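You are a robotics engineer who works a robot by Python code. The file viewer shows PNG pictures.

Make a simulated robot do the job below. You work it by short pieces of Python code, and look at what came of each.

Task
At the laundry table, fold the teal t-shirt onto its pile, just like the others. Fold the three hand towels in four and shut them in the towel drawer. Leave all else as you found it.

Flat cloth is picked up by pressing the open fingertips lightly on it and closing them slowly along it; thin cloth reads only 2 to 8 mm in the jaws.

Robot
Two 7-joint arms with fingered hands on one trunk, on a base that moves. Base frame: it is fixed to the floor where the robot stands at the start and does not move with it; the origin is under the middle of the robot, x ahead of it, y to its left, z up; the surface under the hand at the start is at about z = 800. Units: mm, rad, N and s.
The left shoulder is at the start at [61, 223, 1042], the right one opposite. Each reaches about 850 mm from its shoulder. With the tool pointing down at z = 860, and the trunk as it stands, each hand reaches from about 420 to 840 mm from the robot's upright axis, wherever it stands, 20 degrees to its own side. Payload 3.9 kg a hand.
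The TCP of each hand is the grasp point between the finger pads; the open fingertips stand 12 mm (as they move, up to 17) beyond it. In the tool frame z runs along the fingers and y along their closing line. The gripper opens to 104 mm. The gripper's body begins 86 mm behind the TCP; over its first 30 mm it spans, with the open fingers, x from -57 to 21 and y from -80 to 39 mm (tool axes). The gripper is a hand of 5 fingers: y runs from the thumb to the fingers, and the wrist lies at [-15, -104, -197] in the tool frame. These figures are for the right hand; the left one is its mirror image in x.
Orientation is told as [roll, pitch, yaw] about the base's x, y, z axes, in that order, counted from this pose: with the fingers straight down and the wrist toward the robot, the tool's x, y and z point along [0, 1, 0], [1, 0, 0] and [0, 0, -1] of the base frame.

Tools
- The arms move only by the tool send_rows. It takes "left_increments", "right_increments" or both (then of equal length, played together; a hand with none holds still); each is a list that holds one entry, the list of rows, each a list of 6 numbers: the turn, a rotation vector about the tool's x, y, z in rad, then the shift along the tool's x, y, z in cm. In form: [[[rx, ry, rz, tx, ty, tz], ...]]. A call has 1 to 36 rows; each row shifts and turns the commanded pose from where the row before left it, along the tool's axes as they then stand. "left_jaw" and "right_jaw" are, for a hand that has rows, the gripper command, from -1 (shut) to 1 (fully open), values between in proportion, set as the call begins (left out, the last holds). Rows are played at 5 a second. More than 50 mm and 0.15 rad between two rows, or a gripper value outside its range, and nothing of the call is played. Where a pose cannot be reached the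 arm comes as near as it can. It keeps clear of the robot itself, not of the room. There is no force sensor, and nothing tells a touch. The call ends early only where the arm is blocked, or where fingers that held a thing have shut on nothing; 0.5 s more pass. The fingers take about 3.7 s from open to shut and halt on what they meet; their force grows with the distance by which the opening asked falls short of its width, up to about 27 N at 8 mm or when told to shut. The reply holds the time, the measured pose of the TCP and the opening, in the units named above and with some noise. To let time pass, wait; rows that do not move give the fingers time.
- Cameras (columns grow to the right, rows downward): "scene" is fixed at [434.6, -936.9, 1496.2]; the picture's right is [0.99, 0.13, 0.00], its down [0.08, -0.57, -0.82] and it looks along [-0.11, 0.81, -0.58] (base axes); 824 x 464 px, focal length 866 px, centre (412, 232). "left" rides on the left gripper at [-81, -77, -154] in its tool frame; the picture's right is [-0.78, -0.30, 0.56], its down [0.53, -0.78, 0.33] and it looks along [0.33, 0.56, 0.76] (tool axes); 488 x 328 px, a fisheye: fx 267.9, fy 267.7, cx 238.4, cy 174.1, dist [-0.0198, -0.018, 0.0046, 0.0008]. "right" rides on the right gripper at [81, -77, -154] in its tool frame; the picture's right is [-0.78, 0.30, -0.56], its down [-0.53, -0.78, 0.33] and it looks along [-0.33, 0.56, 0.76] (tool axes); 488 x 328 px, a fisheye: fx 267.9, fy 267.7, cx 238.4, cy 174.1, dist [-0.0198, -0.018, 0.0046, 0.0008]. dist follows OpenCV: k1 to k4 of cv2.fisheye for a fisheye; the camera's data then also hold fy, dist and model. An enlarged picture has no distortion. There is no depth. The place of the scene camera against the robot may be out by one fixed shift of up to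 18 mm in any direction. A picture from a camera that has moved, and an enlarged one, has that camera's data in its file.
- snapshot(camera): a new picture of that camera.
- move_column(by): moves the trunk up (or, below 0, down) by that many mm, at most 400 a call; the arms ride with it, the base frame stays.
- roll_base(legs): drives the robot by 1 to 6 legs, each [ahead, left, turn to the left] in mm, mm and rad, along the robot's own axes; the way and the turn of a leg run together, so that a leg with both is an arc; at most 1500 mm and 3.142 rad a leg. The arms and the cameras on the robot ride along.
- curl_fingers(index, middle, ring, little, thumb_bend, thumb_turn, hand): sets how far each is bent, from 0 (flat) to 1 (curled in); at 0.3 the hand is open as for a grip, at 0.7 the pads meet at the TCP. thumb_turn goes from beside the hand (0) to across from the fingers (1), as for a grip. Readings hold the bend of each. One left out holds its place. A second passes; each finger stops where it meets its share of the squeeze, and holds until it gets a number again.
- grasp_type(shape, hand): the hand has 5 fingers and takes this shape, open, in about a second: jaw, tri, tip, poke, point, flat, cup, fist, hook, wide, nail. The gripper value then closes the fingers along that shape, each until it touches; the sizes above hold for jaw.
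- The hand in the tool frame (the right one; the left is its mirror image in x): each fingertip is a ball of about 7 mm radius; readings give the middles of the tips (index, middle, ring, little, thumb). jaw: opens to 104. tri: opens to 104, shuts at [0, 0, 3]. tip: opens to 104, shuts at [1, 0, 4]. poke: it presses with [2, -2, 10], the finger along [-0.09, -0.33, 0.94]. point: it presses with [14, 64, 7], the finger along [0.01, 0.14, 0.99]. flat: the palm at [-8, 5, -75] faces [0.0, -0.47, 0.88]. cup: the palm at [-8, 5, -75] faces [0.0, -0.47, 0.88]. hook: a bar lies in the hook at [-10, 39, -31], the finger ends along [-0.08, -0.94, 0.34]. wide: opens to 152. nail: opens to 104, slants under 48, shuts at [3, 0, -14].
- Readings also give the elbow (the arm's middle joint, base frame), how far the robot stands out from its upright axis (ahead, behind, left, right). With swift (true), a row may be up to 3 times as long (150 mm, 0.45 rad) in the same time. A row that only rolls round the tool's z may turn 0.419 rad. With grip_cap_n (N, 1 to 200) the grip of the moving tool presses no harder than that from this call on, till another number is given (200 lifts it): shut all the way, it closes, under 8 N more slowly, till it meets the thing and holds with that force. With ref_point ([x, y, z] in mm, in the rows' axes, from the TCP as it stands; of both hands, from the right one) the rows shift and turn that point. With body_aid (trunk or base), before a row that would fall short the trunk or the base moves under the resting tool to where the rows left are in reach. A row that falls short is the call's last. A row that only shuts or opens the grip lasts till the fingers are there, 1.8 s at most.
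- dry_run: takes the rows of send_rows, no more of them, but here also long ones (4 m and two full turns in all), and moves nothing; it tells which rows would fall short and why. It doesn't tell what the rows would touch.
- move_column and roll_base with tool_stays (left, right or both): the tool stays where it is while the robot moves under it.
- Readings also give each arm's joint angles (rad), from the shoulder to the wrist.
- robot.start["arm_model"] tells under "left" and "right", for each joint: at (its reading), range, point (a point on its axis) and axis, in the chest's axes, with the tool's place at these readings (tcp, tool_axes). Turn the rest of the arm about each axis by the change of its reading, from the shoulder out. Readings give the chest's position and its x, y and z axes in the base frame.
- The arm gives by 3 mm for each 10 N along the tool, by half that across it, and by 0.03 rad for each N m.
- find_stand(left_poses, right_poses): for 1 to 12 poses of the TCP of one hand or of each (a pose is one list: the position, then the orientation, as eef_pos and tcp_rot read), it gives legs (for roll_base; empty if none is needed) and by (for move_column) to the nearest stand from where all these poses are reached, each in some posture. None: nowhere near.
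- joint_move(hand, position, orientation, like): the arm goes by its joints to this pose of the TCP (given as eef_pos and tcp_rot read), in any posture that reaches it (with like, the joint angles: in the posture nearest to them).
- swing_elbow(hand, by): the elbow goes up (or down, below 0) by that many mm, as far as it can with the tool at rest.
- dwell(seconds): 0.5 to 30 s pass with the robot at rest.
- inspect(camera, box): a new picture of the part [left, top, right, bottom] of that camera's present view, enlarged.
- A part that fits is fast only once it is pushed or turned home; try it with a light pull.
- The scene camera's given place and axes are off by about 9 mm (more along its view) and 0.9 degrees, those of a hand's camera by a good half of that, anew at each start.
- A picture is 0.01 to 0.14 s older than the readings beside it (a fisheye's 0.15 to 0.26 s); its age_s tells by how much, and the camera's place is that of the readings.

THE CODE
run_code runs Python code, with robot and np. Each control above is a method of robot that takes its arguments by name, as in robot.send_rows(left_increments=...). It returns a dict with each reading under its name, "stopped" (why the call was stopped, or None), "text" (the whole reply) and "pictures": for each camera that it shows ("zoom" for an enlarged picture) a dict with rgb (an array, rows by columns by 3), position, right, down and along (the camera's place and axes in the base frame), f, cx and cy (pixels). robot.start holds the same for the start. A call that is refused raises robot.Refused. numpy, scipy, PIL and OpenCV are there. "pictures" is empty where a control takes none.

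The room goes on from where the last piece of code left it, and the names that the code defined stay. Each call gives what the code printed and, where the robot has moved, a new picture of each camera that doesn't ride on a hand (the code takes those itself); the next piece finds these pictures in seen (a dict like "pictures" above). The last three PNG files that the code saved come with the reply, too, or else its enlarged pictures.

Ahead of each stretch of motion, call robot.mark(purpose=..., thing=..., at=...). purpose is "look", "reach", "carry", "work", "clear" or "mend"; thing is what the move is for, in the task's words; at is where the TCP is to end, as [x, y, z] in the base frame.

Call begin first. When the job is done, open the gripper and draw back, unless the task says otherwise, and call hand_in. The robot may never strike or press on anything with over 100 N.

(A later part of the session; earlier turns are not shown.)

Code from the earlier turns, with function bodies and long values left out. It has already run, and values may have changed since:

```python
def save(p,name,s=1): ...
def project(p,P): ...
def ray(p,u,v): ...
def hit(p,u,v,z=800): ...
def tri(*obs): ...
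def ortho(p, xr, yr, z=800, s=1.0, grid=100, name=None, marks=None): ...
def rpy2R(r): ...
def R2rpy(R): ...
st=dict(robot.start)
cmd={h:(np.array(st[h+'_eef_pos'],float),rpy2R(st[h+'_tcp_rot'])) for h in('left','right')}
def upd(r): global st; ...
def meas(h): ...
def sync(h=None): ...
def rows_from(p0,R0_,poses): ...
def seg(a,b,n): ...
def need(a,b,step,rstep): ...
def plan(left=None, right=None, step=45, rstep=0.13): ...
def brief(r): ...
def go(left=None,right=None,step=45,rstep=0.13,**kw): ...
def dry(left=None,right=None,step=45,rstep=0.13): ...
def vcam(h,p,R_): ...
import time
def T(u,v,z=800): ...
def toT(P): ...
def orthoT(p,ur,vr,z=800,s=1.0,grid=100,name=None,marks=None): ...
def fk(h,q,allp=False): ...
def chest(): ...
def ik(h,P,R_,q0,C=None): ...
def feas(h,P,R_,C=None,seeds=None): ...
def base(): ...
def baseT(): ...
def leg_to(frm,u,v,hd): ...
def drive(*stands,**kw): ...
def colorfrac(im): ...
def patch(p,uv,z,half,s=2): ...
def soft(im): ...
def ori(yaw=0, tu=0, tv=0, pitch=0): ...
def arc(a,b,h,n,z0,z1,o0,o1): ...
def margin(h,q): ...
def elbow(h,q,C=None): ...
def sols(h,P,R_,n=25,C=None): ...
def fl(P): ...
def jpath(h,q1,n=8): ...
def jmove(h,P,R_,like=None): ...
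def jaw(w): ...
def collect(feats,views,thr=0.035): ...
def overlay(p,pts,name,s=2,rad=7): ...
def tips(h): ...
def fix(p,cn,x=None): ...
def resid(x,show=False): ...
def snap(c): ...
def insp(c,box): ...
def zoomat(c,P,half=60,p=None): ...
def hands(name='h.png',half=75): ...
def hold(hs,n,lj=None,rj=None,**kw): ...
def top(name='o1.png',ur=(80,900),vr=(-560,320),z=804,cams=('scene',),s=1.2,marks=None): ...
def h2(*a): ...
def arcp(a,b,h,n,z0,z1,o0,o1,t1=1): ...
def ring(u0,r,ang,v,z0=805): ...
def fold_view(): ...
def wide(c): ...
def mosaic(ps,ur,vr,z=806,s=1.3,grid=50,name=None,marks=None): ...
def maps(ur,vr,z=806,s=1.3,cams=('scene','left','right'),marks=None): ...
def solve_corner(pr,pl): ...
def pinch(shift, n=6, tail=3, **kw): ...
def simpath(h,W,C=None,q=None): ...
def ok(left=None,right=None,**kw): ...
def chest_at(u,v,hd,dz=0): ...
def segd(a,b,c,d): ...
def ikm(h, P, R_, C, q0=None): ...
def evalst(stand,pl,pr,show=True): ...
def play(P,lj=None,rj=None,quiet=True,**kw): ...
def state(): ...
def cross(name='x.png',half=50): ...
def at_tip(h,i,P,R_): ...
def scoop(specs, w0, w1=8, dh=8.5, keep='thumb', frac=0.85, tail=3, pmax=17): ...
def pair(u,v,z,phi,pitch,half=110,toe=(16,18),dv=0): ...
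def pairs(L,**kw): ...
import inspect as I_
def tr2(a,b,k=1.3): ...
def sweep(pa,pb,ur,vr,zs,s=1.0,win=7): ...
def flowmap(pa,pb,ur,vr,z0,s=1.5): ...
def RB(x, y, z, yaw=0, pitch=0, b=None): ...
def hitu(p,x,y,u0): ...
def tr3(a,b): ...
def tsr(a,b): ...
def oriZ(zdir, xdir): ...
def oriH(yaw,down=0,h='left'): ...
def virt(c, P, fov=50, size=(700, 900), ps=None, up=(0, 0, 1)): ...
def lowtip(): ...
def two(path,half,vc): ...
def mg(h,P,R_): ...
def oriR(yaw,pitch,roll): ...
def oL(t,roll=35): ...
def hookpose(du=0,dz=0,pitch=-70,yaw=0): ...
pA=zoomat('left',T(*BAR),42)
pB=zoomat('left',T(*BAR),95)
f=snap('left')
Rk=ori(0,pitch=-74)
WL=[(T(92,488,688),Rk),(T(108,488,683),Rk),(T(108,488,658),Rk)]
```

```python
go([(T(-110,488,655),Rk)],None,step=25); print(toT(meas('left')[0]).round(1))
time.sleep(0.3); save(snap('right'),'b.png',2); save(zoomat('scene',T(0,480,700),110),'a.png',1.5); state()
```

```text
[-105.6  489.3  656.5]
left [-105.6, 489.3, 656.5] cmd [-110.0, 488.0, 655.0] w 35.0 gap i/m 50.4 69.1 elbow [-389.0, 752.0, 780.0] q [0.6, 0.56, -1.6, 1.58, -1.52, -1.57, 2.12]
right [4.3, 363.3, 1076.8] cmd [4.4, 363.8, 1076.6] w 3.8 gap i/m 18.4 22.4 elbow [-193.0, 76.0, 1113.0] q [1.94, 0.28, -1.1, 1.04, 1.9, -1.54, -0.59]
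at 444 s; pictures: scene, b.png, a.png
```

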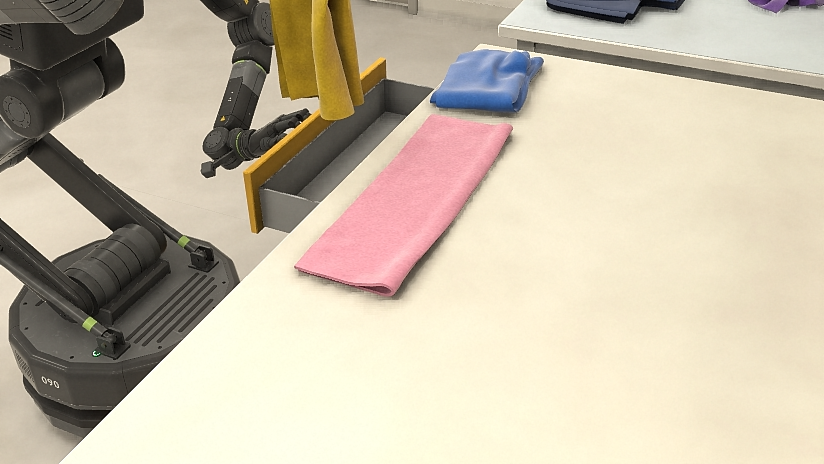

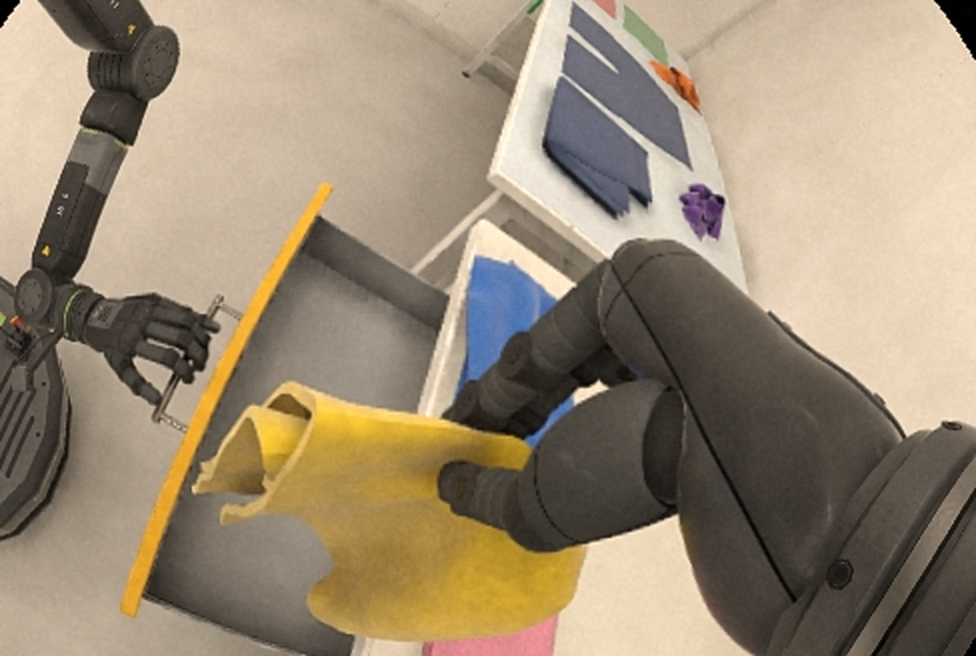

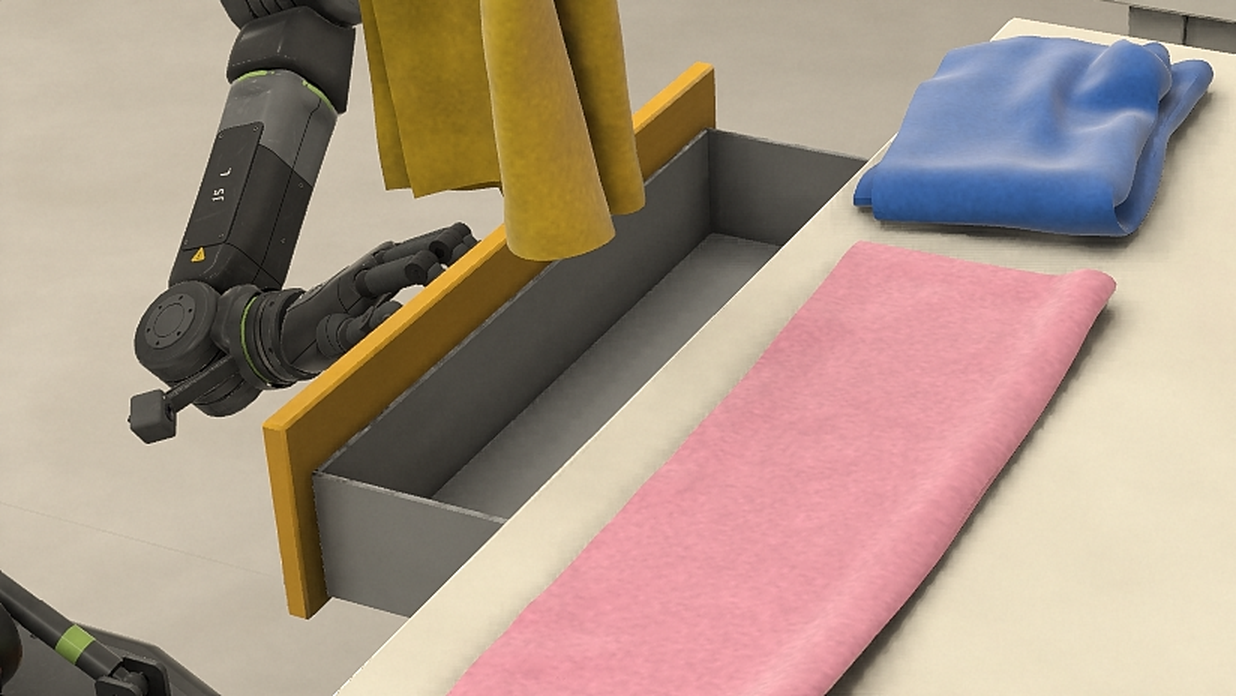

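```python
for u in range(-140,-271,-26):
    if not ok([(T(u,488,655),Rk)],None,step=14): print('no reach',u); break
    r=go([(T(u,488,655),Rk)],None,step=14); lag=toT(meas('left')[0])[0]-u; print(u,round(lag,1),r['stopped'],np.round(st['left_joint angles'],2))
    if lag>7.5 or r.get('bad'): break
state(); print([toT(t).round().tolist() for t in tips('left')])
time.sleep(0.3); save(snap('right'),'b.png',2); pS=zoomat('scene',T(-50,480,700),110); save(pS,'a.png',1.5)
```

```text
-140 4.2 None [ 0.56  0.58 -1.64  1.63 -1.55 -1.63  2.09]
-166 4.5 None [ 0.52  0.59 -1.66  1.66 -1.59 -1.66  2.07]
-192 4.2 None [ 0.48  0.6  -1.67  1.69 -1.63 -1.7   2.04]
-218 3.7 None [ 0.4   0.61 -1.65  1.71 -1.7  -1.7   2.03]
-244 4.6 None [ 0.33  0.62 -1.64  1.73 -1.76 -1.72  2.  ]
-270 3.6 None [ 0.24  0.62 -1.59  1.74 -1.84 -1.72  2.  ]
left [-266.4, 489.8, 656.3] cmd [-270.0, 488.0, 655.0] w 35.0 gap i/m 50.4 69.1 elbow [-489.0, 768.0, 765.0] q [0.24, 0.62, -1.59, 1.74, -1.84, -1.72, 2.0]
right [4.3, 363.5, 1076.4] cmd [4.4, 363.8, 1076.6] w 3.8 gap i/m 18.4 22.4 elbow [-193.0, 76.0, 1113.0] q [1.94, 0.27, -1.1, 1.04, 1.9, -1.54, -0.59]
[[-270.0, 482.0, 695.0], [-265.0, 502.0, 694.0], [-271.0, 519.0, 693.0], [-268.0, 538.0, 716.0], [-292.0, 441.0, 714.0]]
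at 451 s; pictures: scene, b.png, a.png
```

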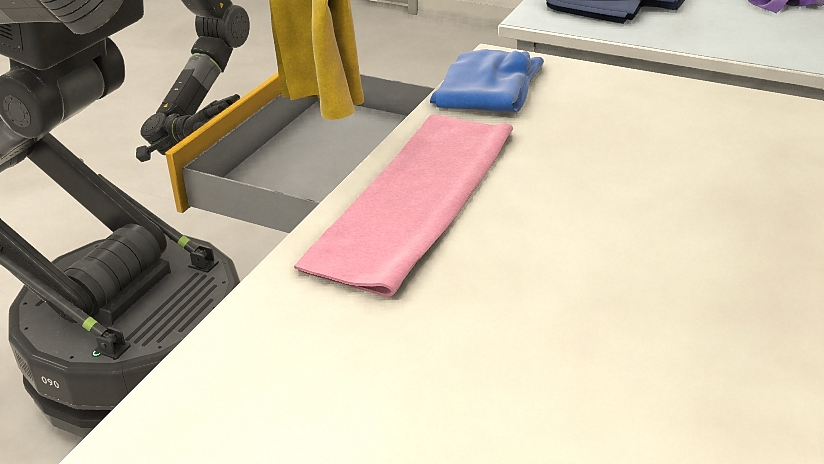

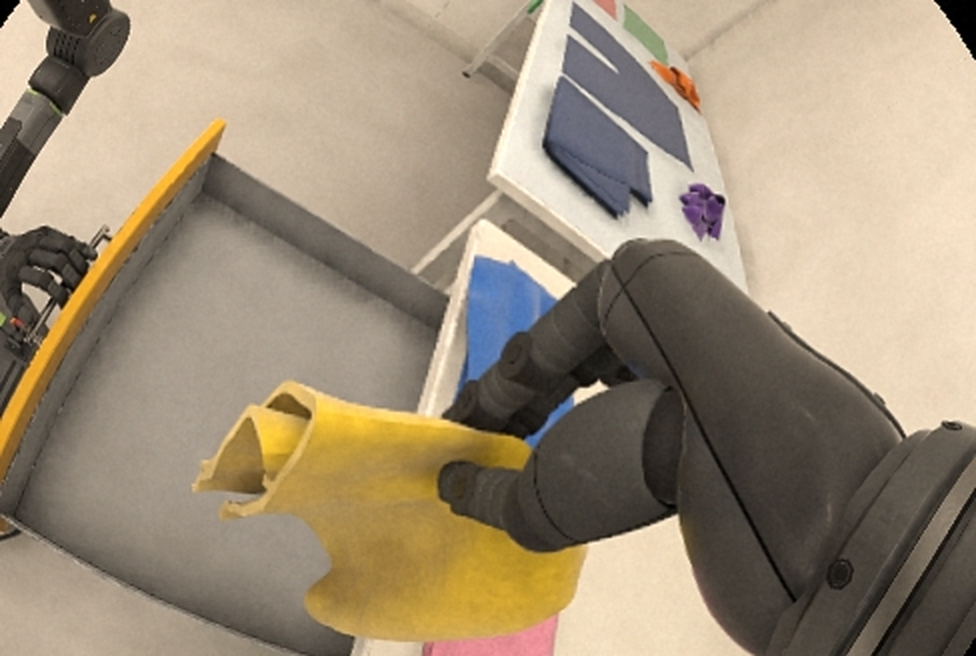

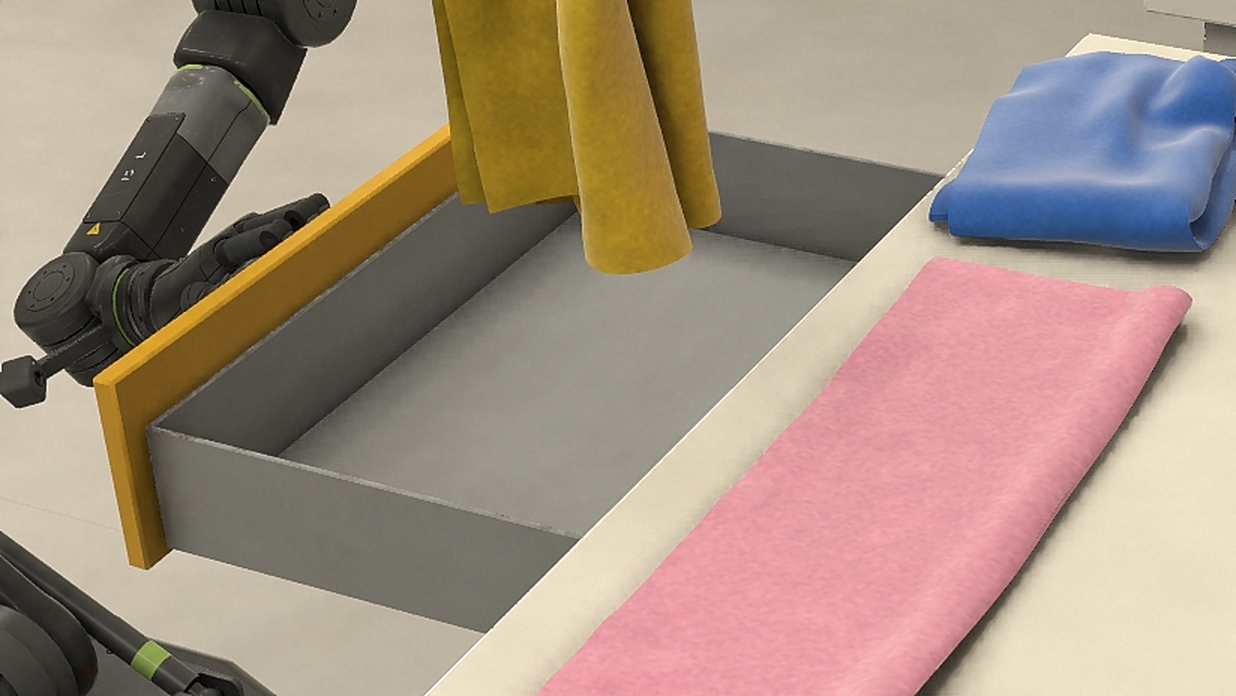

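```python
WL=[(T(-263,488,657),Rk),(T(-263,488,688),Rk),(T(-290,520,760),ori(0,pitch=-58)),(T(-240,620,860),ori(-15,pitch=-30)),(T(-130,720,900),ori(-45,pitch=-8))]
stp=[7,10,30,40,40]
if ok(WL,None,step=stp):
    robot.mark(purpose='clear',thing='towel drawer',at=fl(WL[-1][0]))
    go(WL,None,step=stp); upd(robot.grasp_type(shape='jaw',hand='left'))
state(); time.sleep(0.3)
save(snap('left'),'a.png',2); save(snap('right'),'b.png',2)
```

```text
19 rows: ['left hand would fall short: row 10, 11, 12, 13, 14, 15, 16, 17, 18, 19 (row 10: joint 4 at its end (1 is at the shoulder); short by 6.0 mm and 0.017 rad; another posture of the arm reaches the last pose; with body_aid the robot looks for a place from which the rows are in reach)']
left [-266.4, 489.8, 656.3] cmd [-270.0, 488.0, 655.0] w 35.0 gap i/m 50.4 69.1 elbow [-489.0, 768.0, 765.0] q [0.24, 0.62, -1.59, 1.74, -1.84, -1.72, 2.0]
right [4.3, 363.5, 1076.4] cmd [4.4, 363.8, 1076.6] w 3.8 gap i/m 18.4 22.4 elbow [-193.0, 76.0, 1113.0] q [1.94, 0.27, -1.1, 1.04, 1.9, -1.54, -0.59]
at 452 s; pictures: scene, a.png, b.png
```

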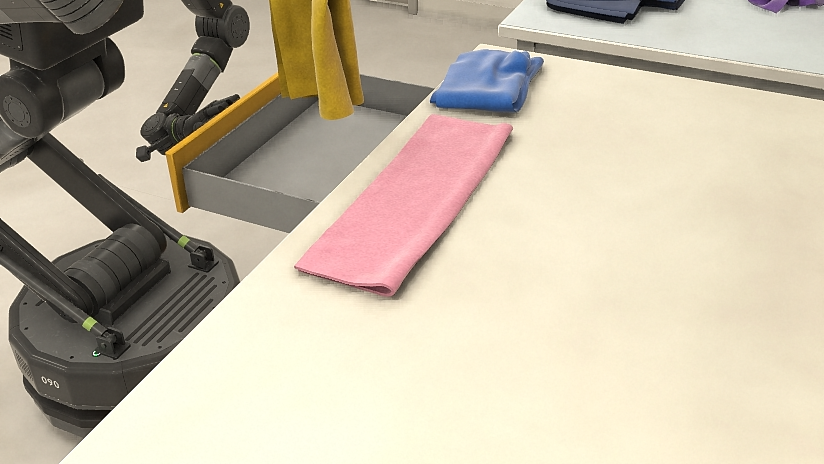

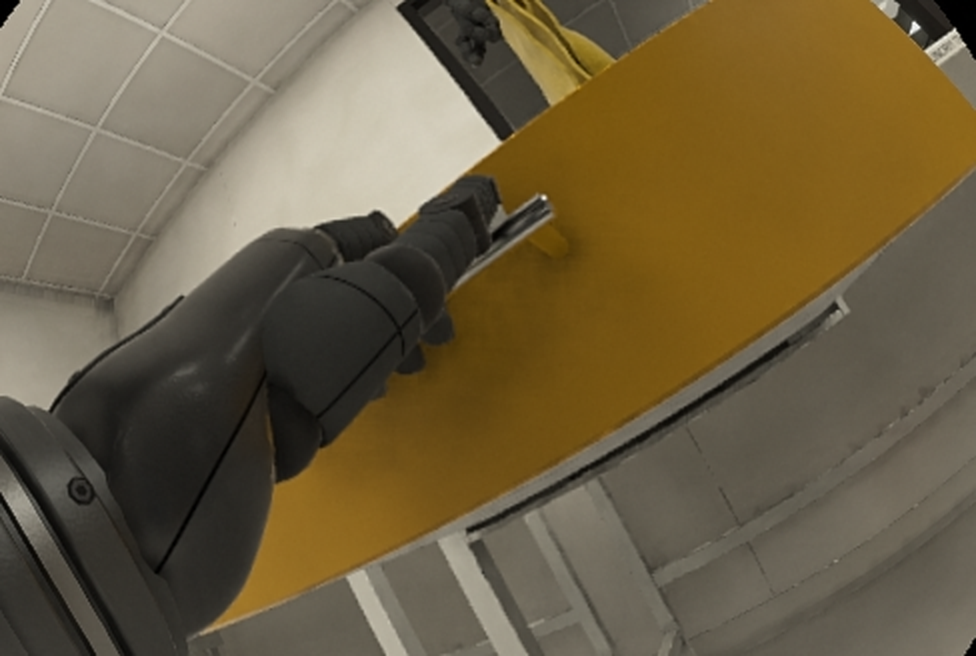

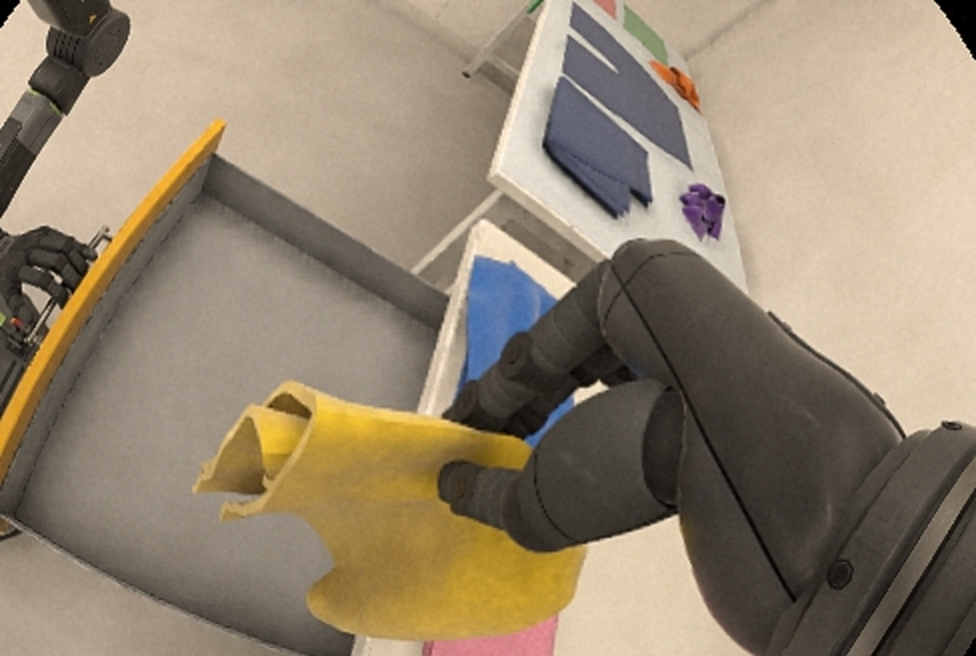

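```python
fr=snap('right'); pS=zoomat('scene',T(-50,480,700),110)
X,e=tri((fr,14/2,519/2),(pS,150/1.5,427/1.5)); print('near right top',toT(X).round(),e)
zt=toT(X)[2]
for n_,xy,z in[('far-left top front',(212,155),zt),('left wall top back',(445,293),zt),('right wall top',(250,638),zt)]: print(n_,toT(hit(fr,xy[0]/2,xy[1]/2,z)).round())
for z in(645,650,655): print(z,'floor corner L',toT(hit(fr,203/2,192/2,z)).round(),'floor L back',toT(hit(fr,435/2,328/2,z)).round(),'scene floor L',toT(hit(pS,858/1.5,262/1.5,z)).round(),toT(hit(pS,700/1.5,230/1.5,z)).round())
print('scene wall top L',toT(hit(pS,708/1.5,131/1.5,zt)).round(),toT(hit(pS,942/1.5,176/1.5,zt)).round(),'wall top R',toT(hit(pS,575/1.5,536/1.5,zt)).round())
WL=[(T(-263,488,657),Rk),(T(-263,488,690),Rk),(T(-280,620,715),ori(-8,pitch=-70)),(T(-260,790,770),ori(-15,pitch=-55)),(T(-160,830,850),ori(-30,pitch=-28)),(T(-90,760,900),ori(-55,pitch=-8))]
stp=[7,11,40,45,40,40]; print(ok(WL,None,step=stp))
```

```text
near right top [-216.  263.  724.] [9.8, 9.8]
far-left top front [-224.  733.  724.]
left wall top back [128. 734. 724.]
right wall top [ 33. 264. 724.]
645 floor corner L [-222.  739.  645.] floor L back [162. 737. 645.] scene floor L [-10. 735. 645.] [-131.  736.  645.]
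650 floor corner L [-220.  735.  650.] floor L back [160. 733. 650.] scene floor L [ -6. 726. 650.] [-126.  727.  650.]
655 floor corner L [-219.  731.  655.] floor L back [157. 730. 655.] scene floor L [ -2. 717. 655.] [-121.  718.  655.]
scene wall top L [-117.  730.  724.] [ 54. 727. 724.] wall top R [ 47. 256. 724.]
23 rows: ['left hand would fall short: row 15, 16, 17, 18, 19, 20, 21, 22, 23 (row 15: joint 7 at its end (1 is at the shoulder); short by 19.0 mm and 0.07 rad; another posture of the arm reaches the last pose; with body_aid the robot looks for a place from which the rows are in reach)']
False
at 452 s; pictures: scene, 1162_zoom.png
```

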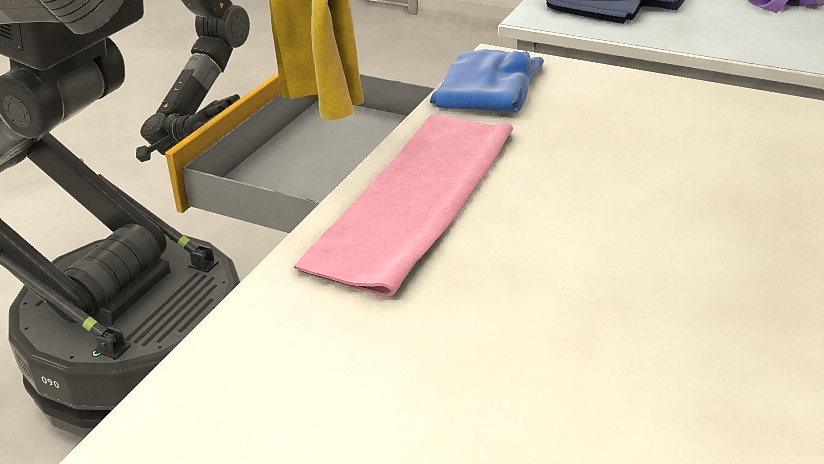

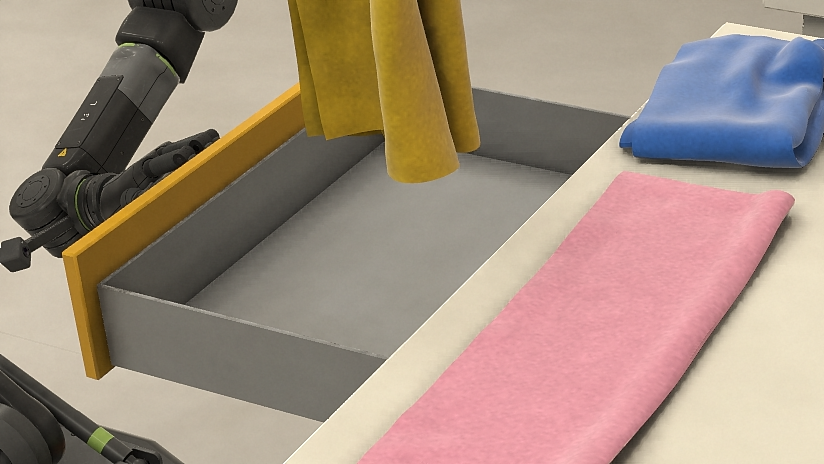

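```python
base_=[(T(-263,488,657),Rk),(T(-263,488,690),Rk)]
cands={
'a':[(T(-300,520,715),ori(0,pitch=-50)),(T(-290,600,790),ori(0,pitch=-25)),(T(-200,680,860),ori(0,pitch=-10)),(T(-110,740,900),ori(-35,pitch=-6))],
'b':[(T(-290,600,700),ori(10,pitch=-62)),(T(-280,740,740),ori(20,pitch=-40)),(T(-200,780,840),ori(10,pitch=-15)),(T(-110,740,900),ori(-35,pitch=-6))],
'c':[(T(-290,560,715),ori(10,pitch=-55)),(T(-275,660,790),ori(15,pitch=-30)),(T(-190,720,850),ori(5,pitch=-12)),(T(-110,740,900),ori(-35,pitch=-6))],
'd':[(T(-290,600,700),ori(0,pitch=-62)),(T(-280,740,740),ori(0,pitch=-35)),(T(-200,780,840),ori(0,pitch=-12)),(T(-110,740,900),ori(-35,pitch=-6))],
}
for k_,w in cands.items(): print(k_,ok(base_+w,None,step=[7,11,40,45,40,40]))
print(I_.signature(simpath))
```

```text
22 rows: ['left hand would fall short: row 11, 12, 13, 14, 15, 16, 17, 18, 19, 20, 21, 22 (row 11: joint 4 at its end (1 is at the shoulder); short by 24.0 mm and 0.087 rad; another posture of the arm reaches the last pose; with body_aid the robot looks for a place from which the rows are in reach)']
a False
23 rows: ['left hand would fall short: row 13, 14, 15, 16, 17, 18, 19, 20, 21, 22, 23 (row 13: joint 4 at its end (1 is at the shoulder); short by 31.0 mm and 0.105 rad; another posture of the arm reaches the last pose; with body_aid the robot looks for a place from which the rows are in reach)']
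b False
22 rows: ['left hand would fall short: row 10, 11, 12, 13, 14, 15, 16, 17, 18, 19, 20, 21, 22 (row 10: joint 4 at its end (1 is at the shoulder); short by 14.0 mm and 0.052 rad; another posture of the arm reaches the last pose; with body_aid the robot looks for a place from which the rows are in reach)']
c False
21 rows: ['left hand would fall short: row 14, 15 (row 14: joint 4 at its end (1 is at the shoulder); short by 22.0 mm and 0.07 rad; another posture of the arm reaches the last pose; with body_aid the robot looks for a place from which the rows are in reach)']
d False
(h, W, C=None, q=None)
at 452 s; pictures: scene
```

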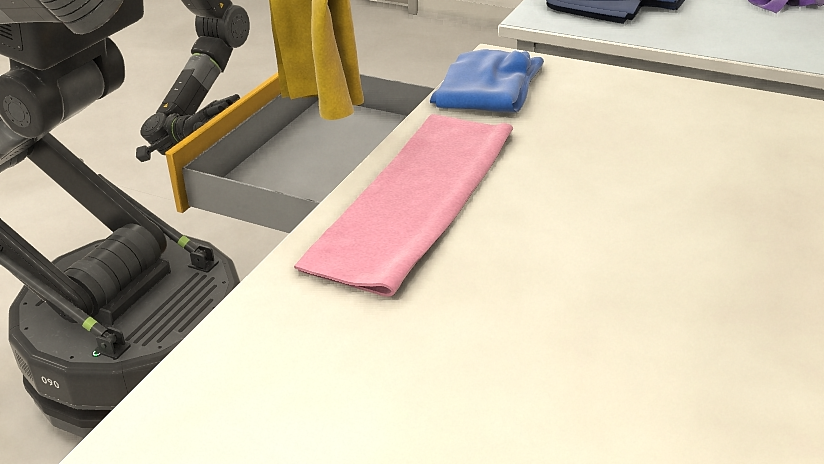

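```python
w=[(T(-290,610,700),ori(0,pitch=-62)),(T(-278,800,730),ori(0,pitch=-36)),(T(-175,830,815),ori(0,pitch=-14)),(T(-90,750,900),ori(-35,pitch=-6))]
stp=[7,11,40,45,40,40]
if ok(base_+w,None,step=stp):
    robot.mark(purpose='clear',thing='towel drawer',at=fl(w[-1][0]))
    go(base_+w,None,step=stp); upd(robot.grasp_type(shape='jaw',hand='left'))
state(); time.sleep(0.3)
save(snap('left'),'a.png',2); save(snap('right'),'b.png',2)
```

```text
left [-91.1, 748.8, 900.2] cmd [-90.0, 750.0, 900.0] w 95.8 gap i/m 112.5 112.6 elbow [-467.0, 886.0, 1190.0] q [0.05, 2.05, -0.12, 1.9, -0.69, 0.54, 2.45]
right [4.1, 364.0, 1076.7] cmd [4.4, 363.8, 1076.6] w 3.8 gap i/m 18.4 22.4 elbow [-193.0, 76.0, 1113.0] q [1.94, 0.28, -1.09, 1.04, 1.9, -1.54, -0.59]
at 459 s; pictures: scene, a.png, b.png
```

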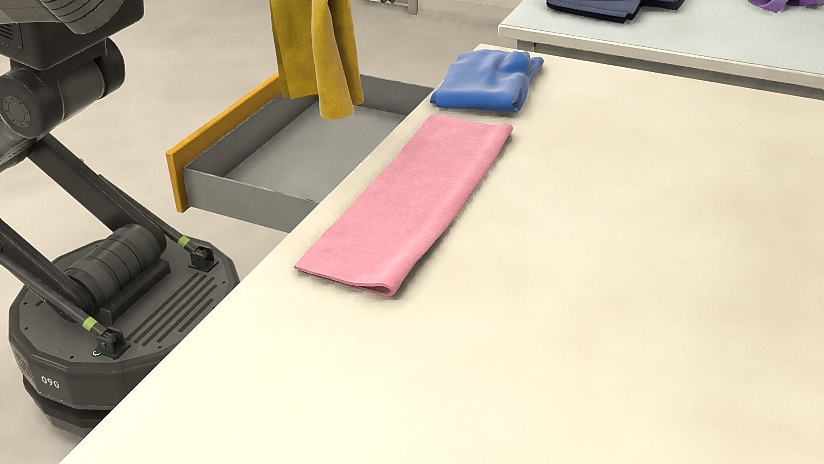

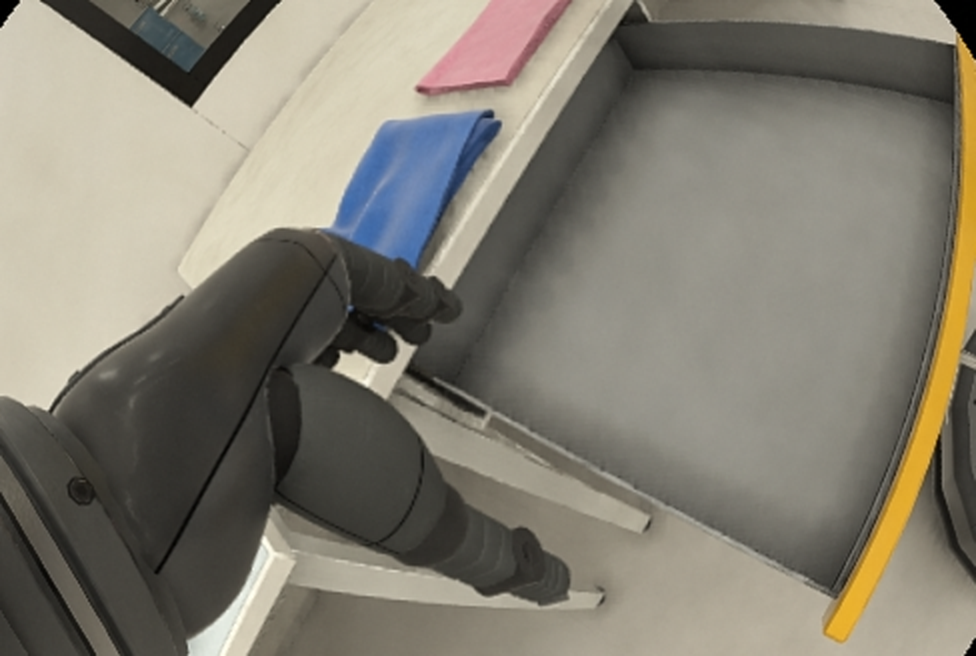

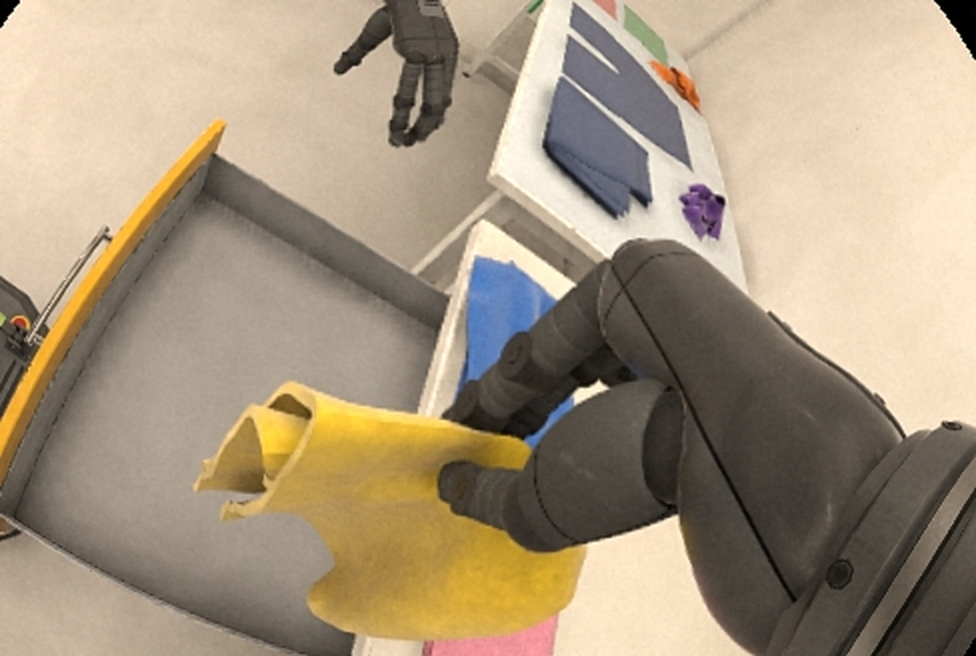

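```python
mosaic(wide('left')[::-1],(-280,200),(220,780),z=648,s=1.6,name='a.png')
uc=-136
path=[(-60,250,1010,88,-3),(uc,150,900,90,0),(uc,160,790,90,0),(uc,230,762,90,2),(uc,300,752,90,6),(uc,400,728,90,12),(uc,490,703,90,18),(uc,525,688,90,22)]
WR=[(T(u,v,z),ori(yw,pitch=p)) for u,v,z,yw,p in path]
print(ok(None,WR,step=30))
for k in(2,4,7): evalst(tuple(baseT().round()),cmd['left'],WR[k])
```

```text
True
(np.float64(-565.0), np.float64(371.0), np.float64(-0.0)) l e0 m0.59(j3) q4 1.89 elb[-472, 921, 1052] r e0 m0.61(j4) q4 1.90 elb[-344, -137, 1059] gap 446
(np.float64(-565.0), np.float64(371.0), np.float64(-0.0)) l e0 m0.59(j3) q4 1.89 elb[-472, 921, 1052] r e0 m0.61(j4) q4 1.90 elb[-240, -44, 1059] gap 446
(np.float64(-565.0), np.float64(371.0), np.float64(-0.0)) l e0 m0.59(j3) q4 1.89 elb[-472, 921, 1052] r e0 m0.23(j2) q4 1.23 elb[-187, 223, 1008] gap 248
at 459 s; pictures: scene, a.png
```

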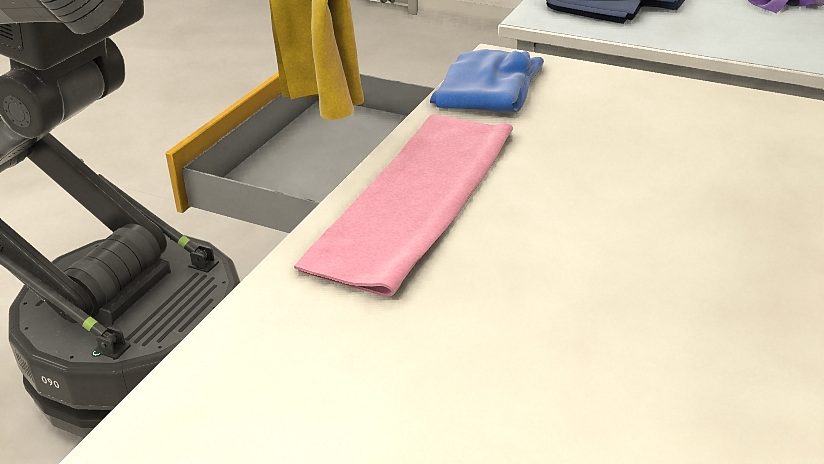

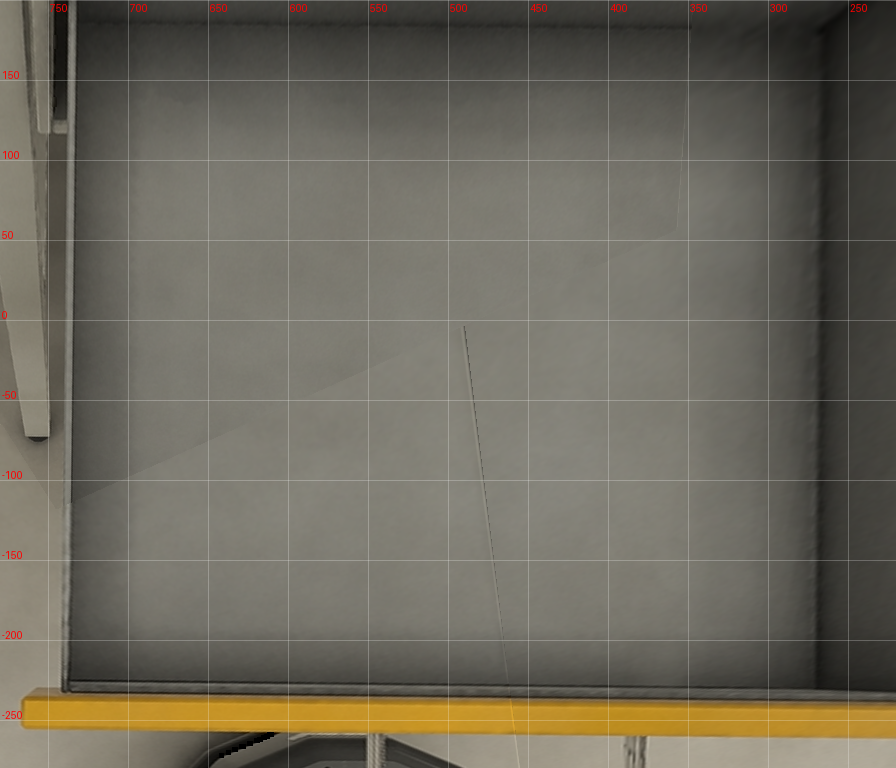

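```python
robot.mark(purpose='carry',thing='yellow hand towel',at=fl(WR[-1][0]))
go(None,WR[:5]+[(T(uc,350,740),ori(90,pitch=9))],step=[35,35,30,22,16,16]); state(); time.sleep(0.3)
save(zoomat('scene',T(uc,300,700),85),'a.png',1.5); save(zoomat('right',T(uc,310,720),100),'b.png',1.5); save(zoomat('left',T(uc,320,720),45),'c.png',1.5)
```

```text
left [-91.2, 748.7, 900.3] cmd [-90.0, 750.0, 900.0] w 99.6 gap i/m 117.9 120.4 elbow [-467.0, 887.0, 1186.0] q [0.05, 2.04, -0.1, 1.9, -0.71, 0.55, 2.47]
right [-135.7, 350.8, 739.3] cmd [-136.0, 350.0, 740.0] w 3.8 gap i/m 18.4 20.5 elbow [-238.0, -2.0, 926.0] q [1.32, 0.53, -1.33, 1.84, 1.38, -1.21, -0.35]
at 466 s; pictures: scene, a.png, b.png, c.png
```

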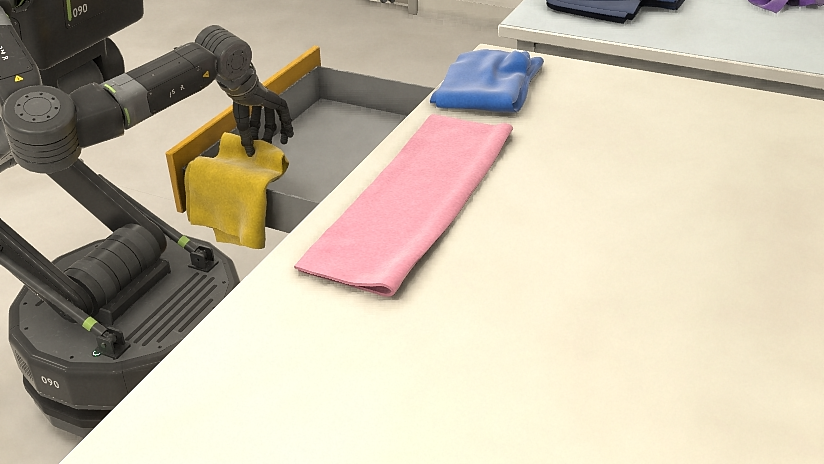

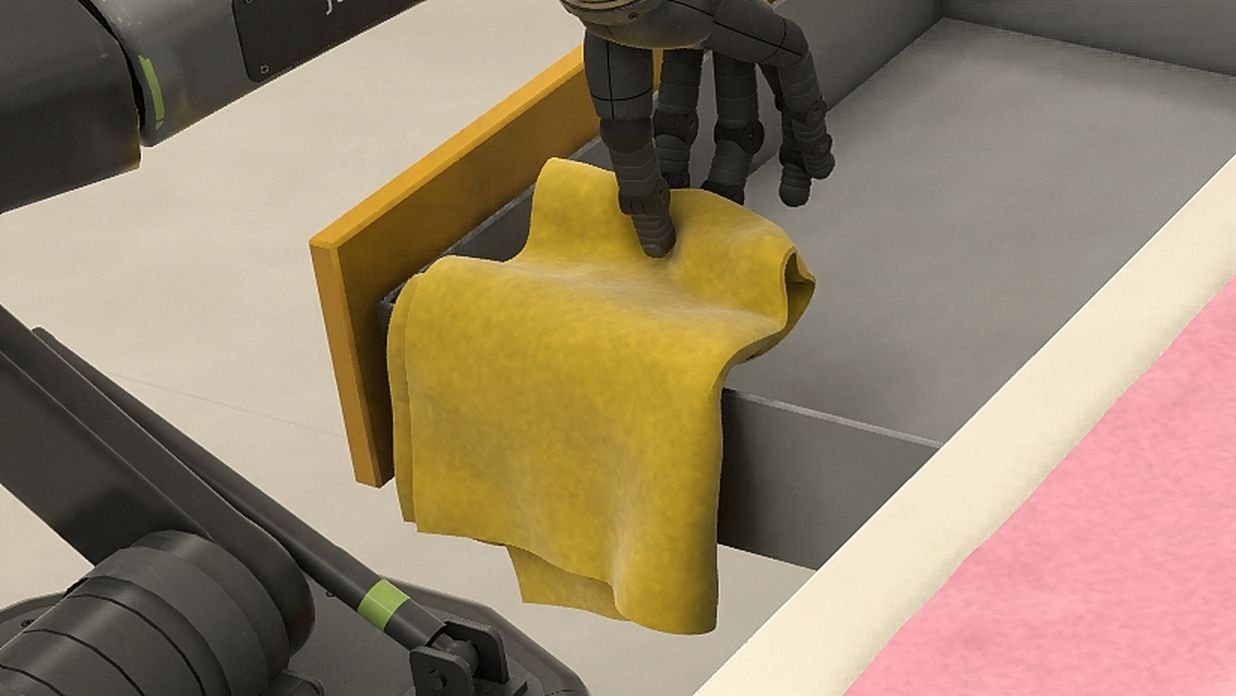

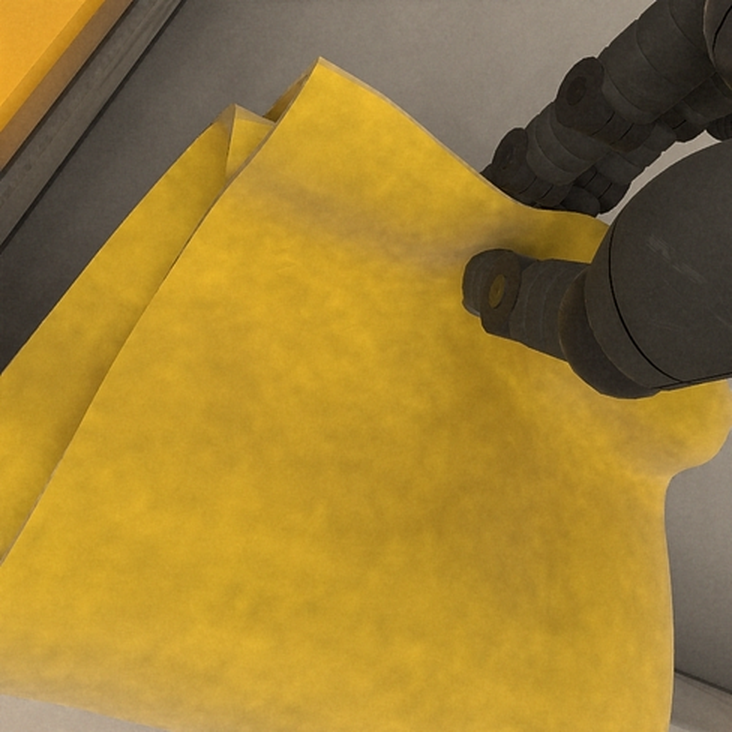

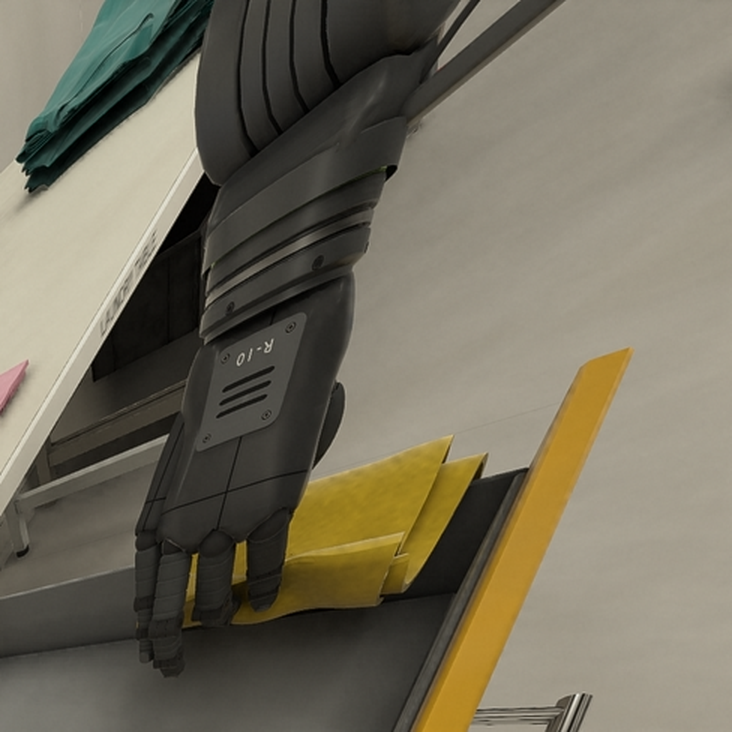

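```python
uc=-130
go(None,[(T(uc,400,728),ori(90,pitch=12)),(T(uc,455,712),ori(90,pitch=16))],step=14); state(); time.sleep(0.3)
save(zoomat('scene',T(uc,340,700),85),'a.png',1.5); save(zoomat('right',T(uc,370,700),110),'b.png',1.5); save(zoomat('left',T(uc,350,700),45),'c.png',1.5)
```

```text
left [-91.2, 748.7, 900.3] cmd [-90.0, 750.0, 900.0] w 99.6 gap i/m 117.9 120.4 elbow [-467.0, 887.0, 1187.0] q [0.05, 2.04, -0.1, 1.9, -0.71, 0.54, 2.47]
right [-129.4, 455.3, 711.6] cmd [-130.0, 455.0, 712.0] w 3.8 gap i/m 18.4 20.9 elbow [-202.0, 117.0, 923.0] q [1.36, 0.16, -1.44, 1.54, 1.27, -1.26, -0.24]
at 469 s; pictures: scene, a.png, b.png, c.png
```

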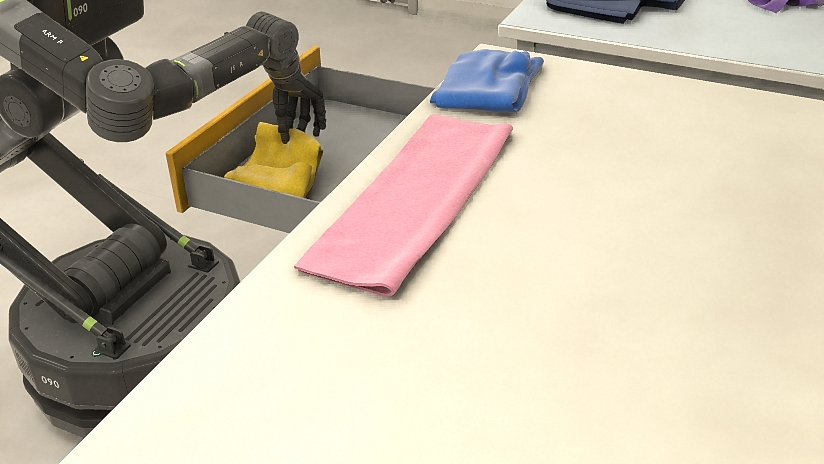

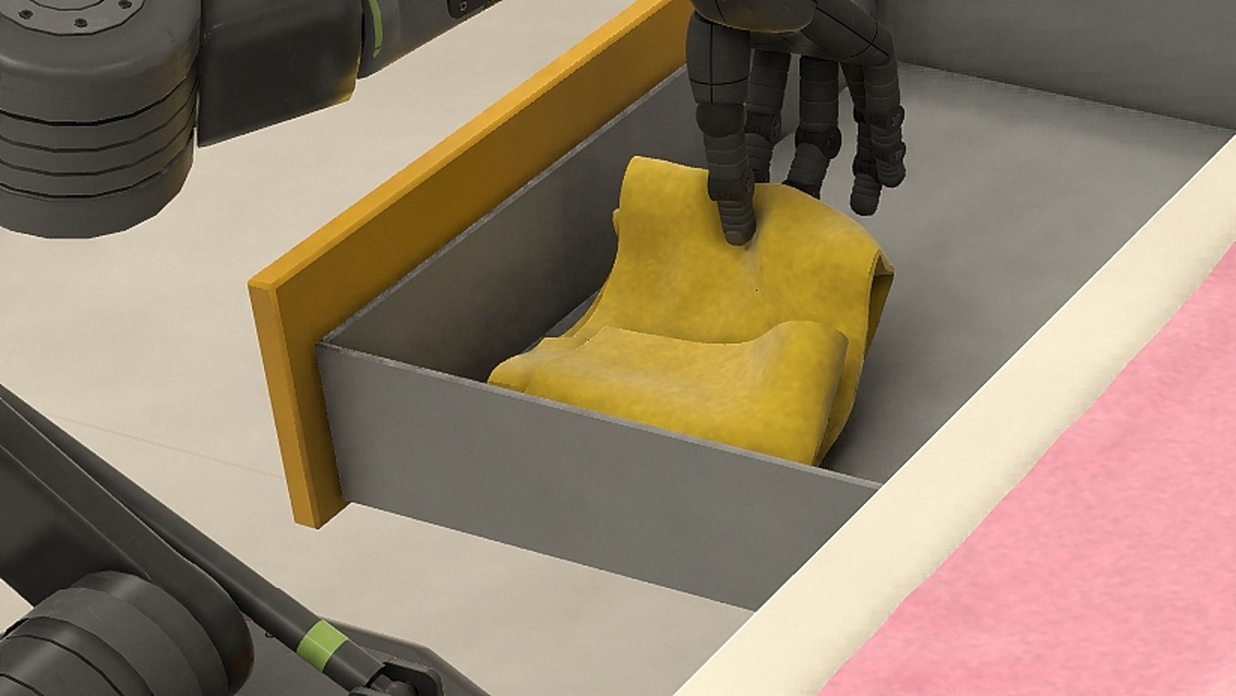

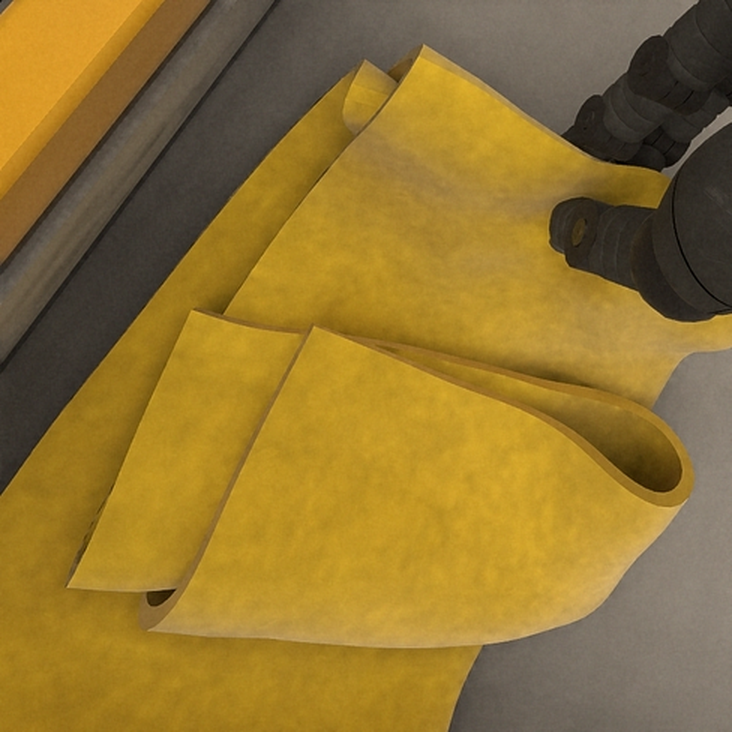

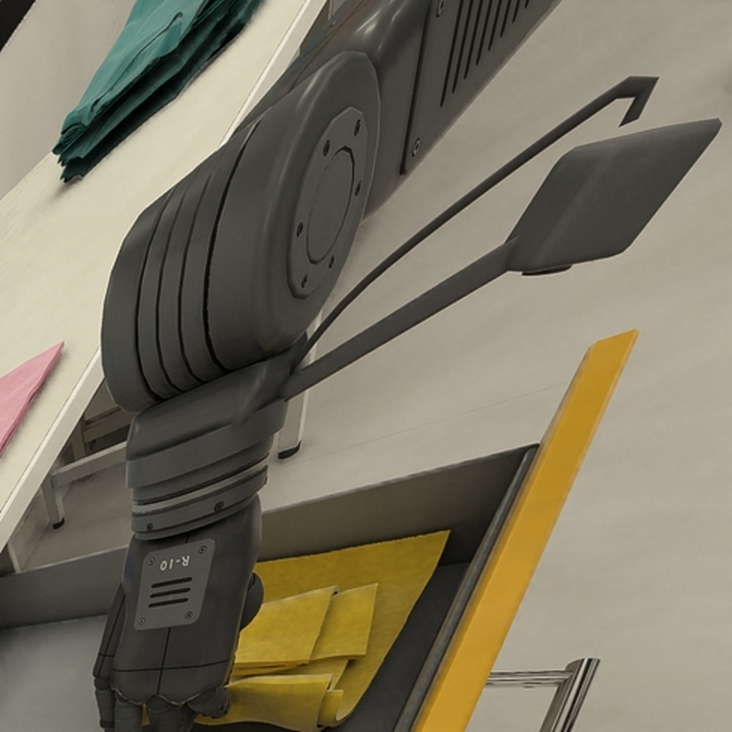

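```python
Re=ori(90,pitch=22)
go(None,[(T(uc,490,700),ori(90,pitch=19)),(T(uc,518,686),Re)],step=12)
WR=[(T(uc,519,686),Re),(T(uc,528,700),Re),(T(uc,520,750),ori(90,pitch=12)),(T(uc,450,790),ori(90,pitch=0))]
stp=[0.2,7,22,35]
if ok(None,WR,step=stp):
    robot.mark(purpose='clear',thing='yellow hand towel',at=fl(WR[-1][0]))
    go(None,WR,step=stp,rj=jaw(42))
state(); time.sleep(0.3)
save(zoomat('scene',T(uc,400,680),75),'a.png',1.5); mosaic(wide('right')[::-1],(-260,0),(240,600),z=668,s=2.5,name='b.png'); mosaic(wide('left')[::-1],(-260,0),(240,600),z=668,s=2.5,name='c.png');
```

```text
left [-91.2, 748.6, 900.4] cmd [-90.0, 750.0, 900.0] w 99.6 gap i/m 117.9 120.4 elbow [-467.0, 887.0, 1186.0] q [0.05, 2.04, -0.1, 1.9, -0.71, 0.54, 2.47]
right [-130.3, 449.9, 790.8] cmd [-130.0, 450.0, 790.0] w 44.1 gap i/m 57.4 57.5 elbow [-209.0, 59.0, 936.0] q [1.38, 0.33, -1.3, 1.74, 1.41, -1.14, -0.27]
at 474 s; pictures: scene, a.png, b.png, c.png
```

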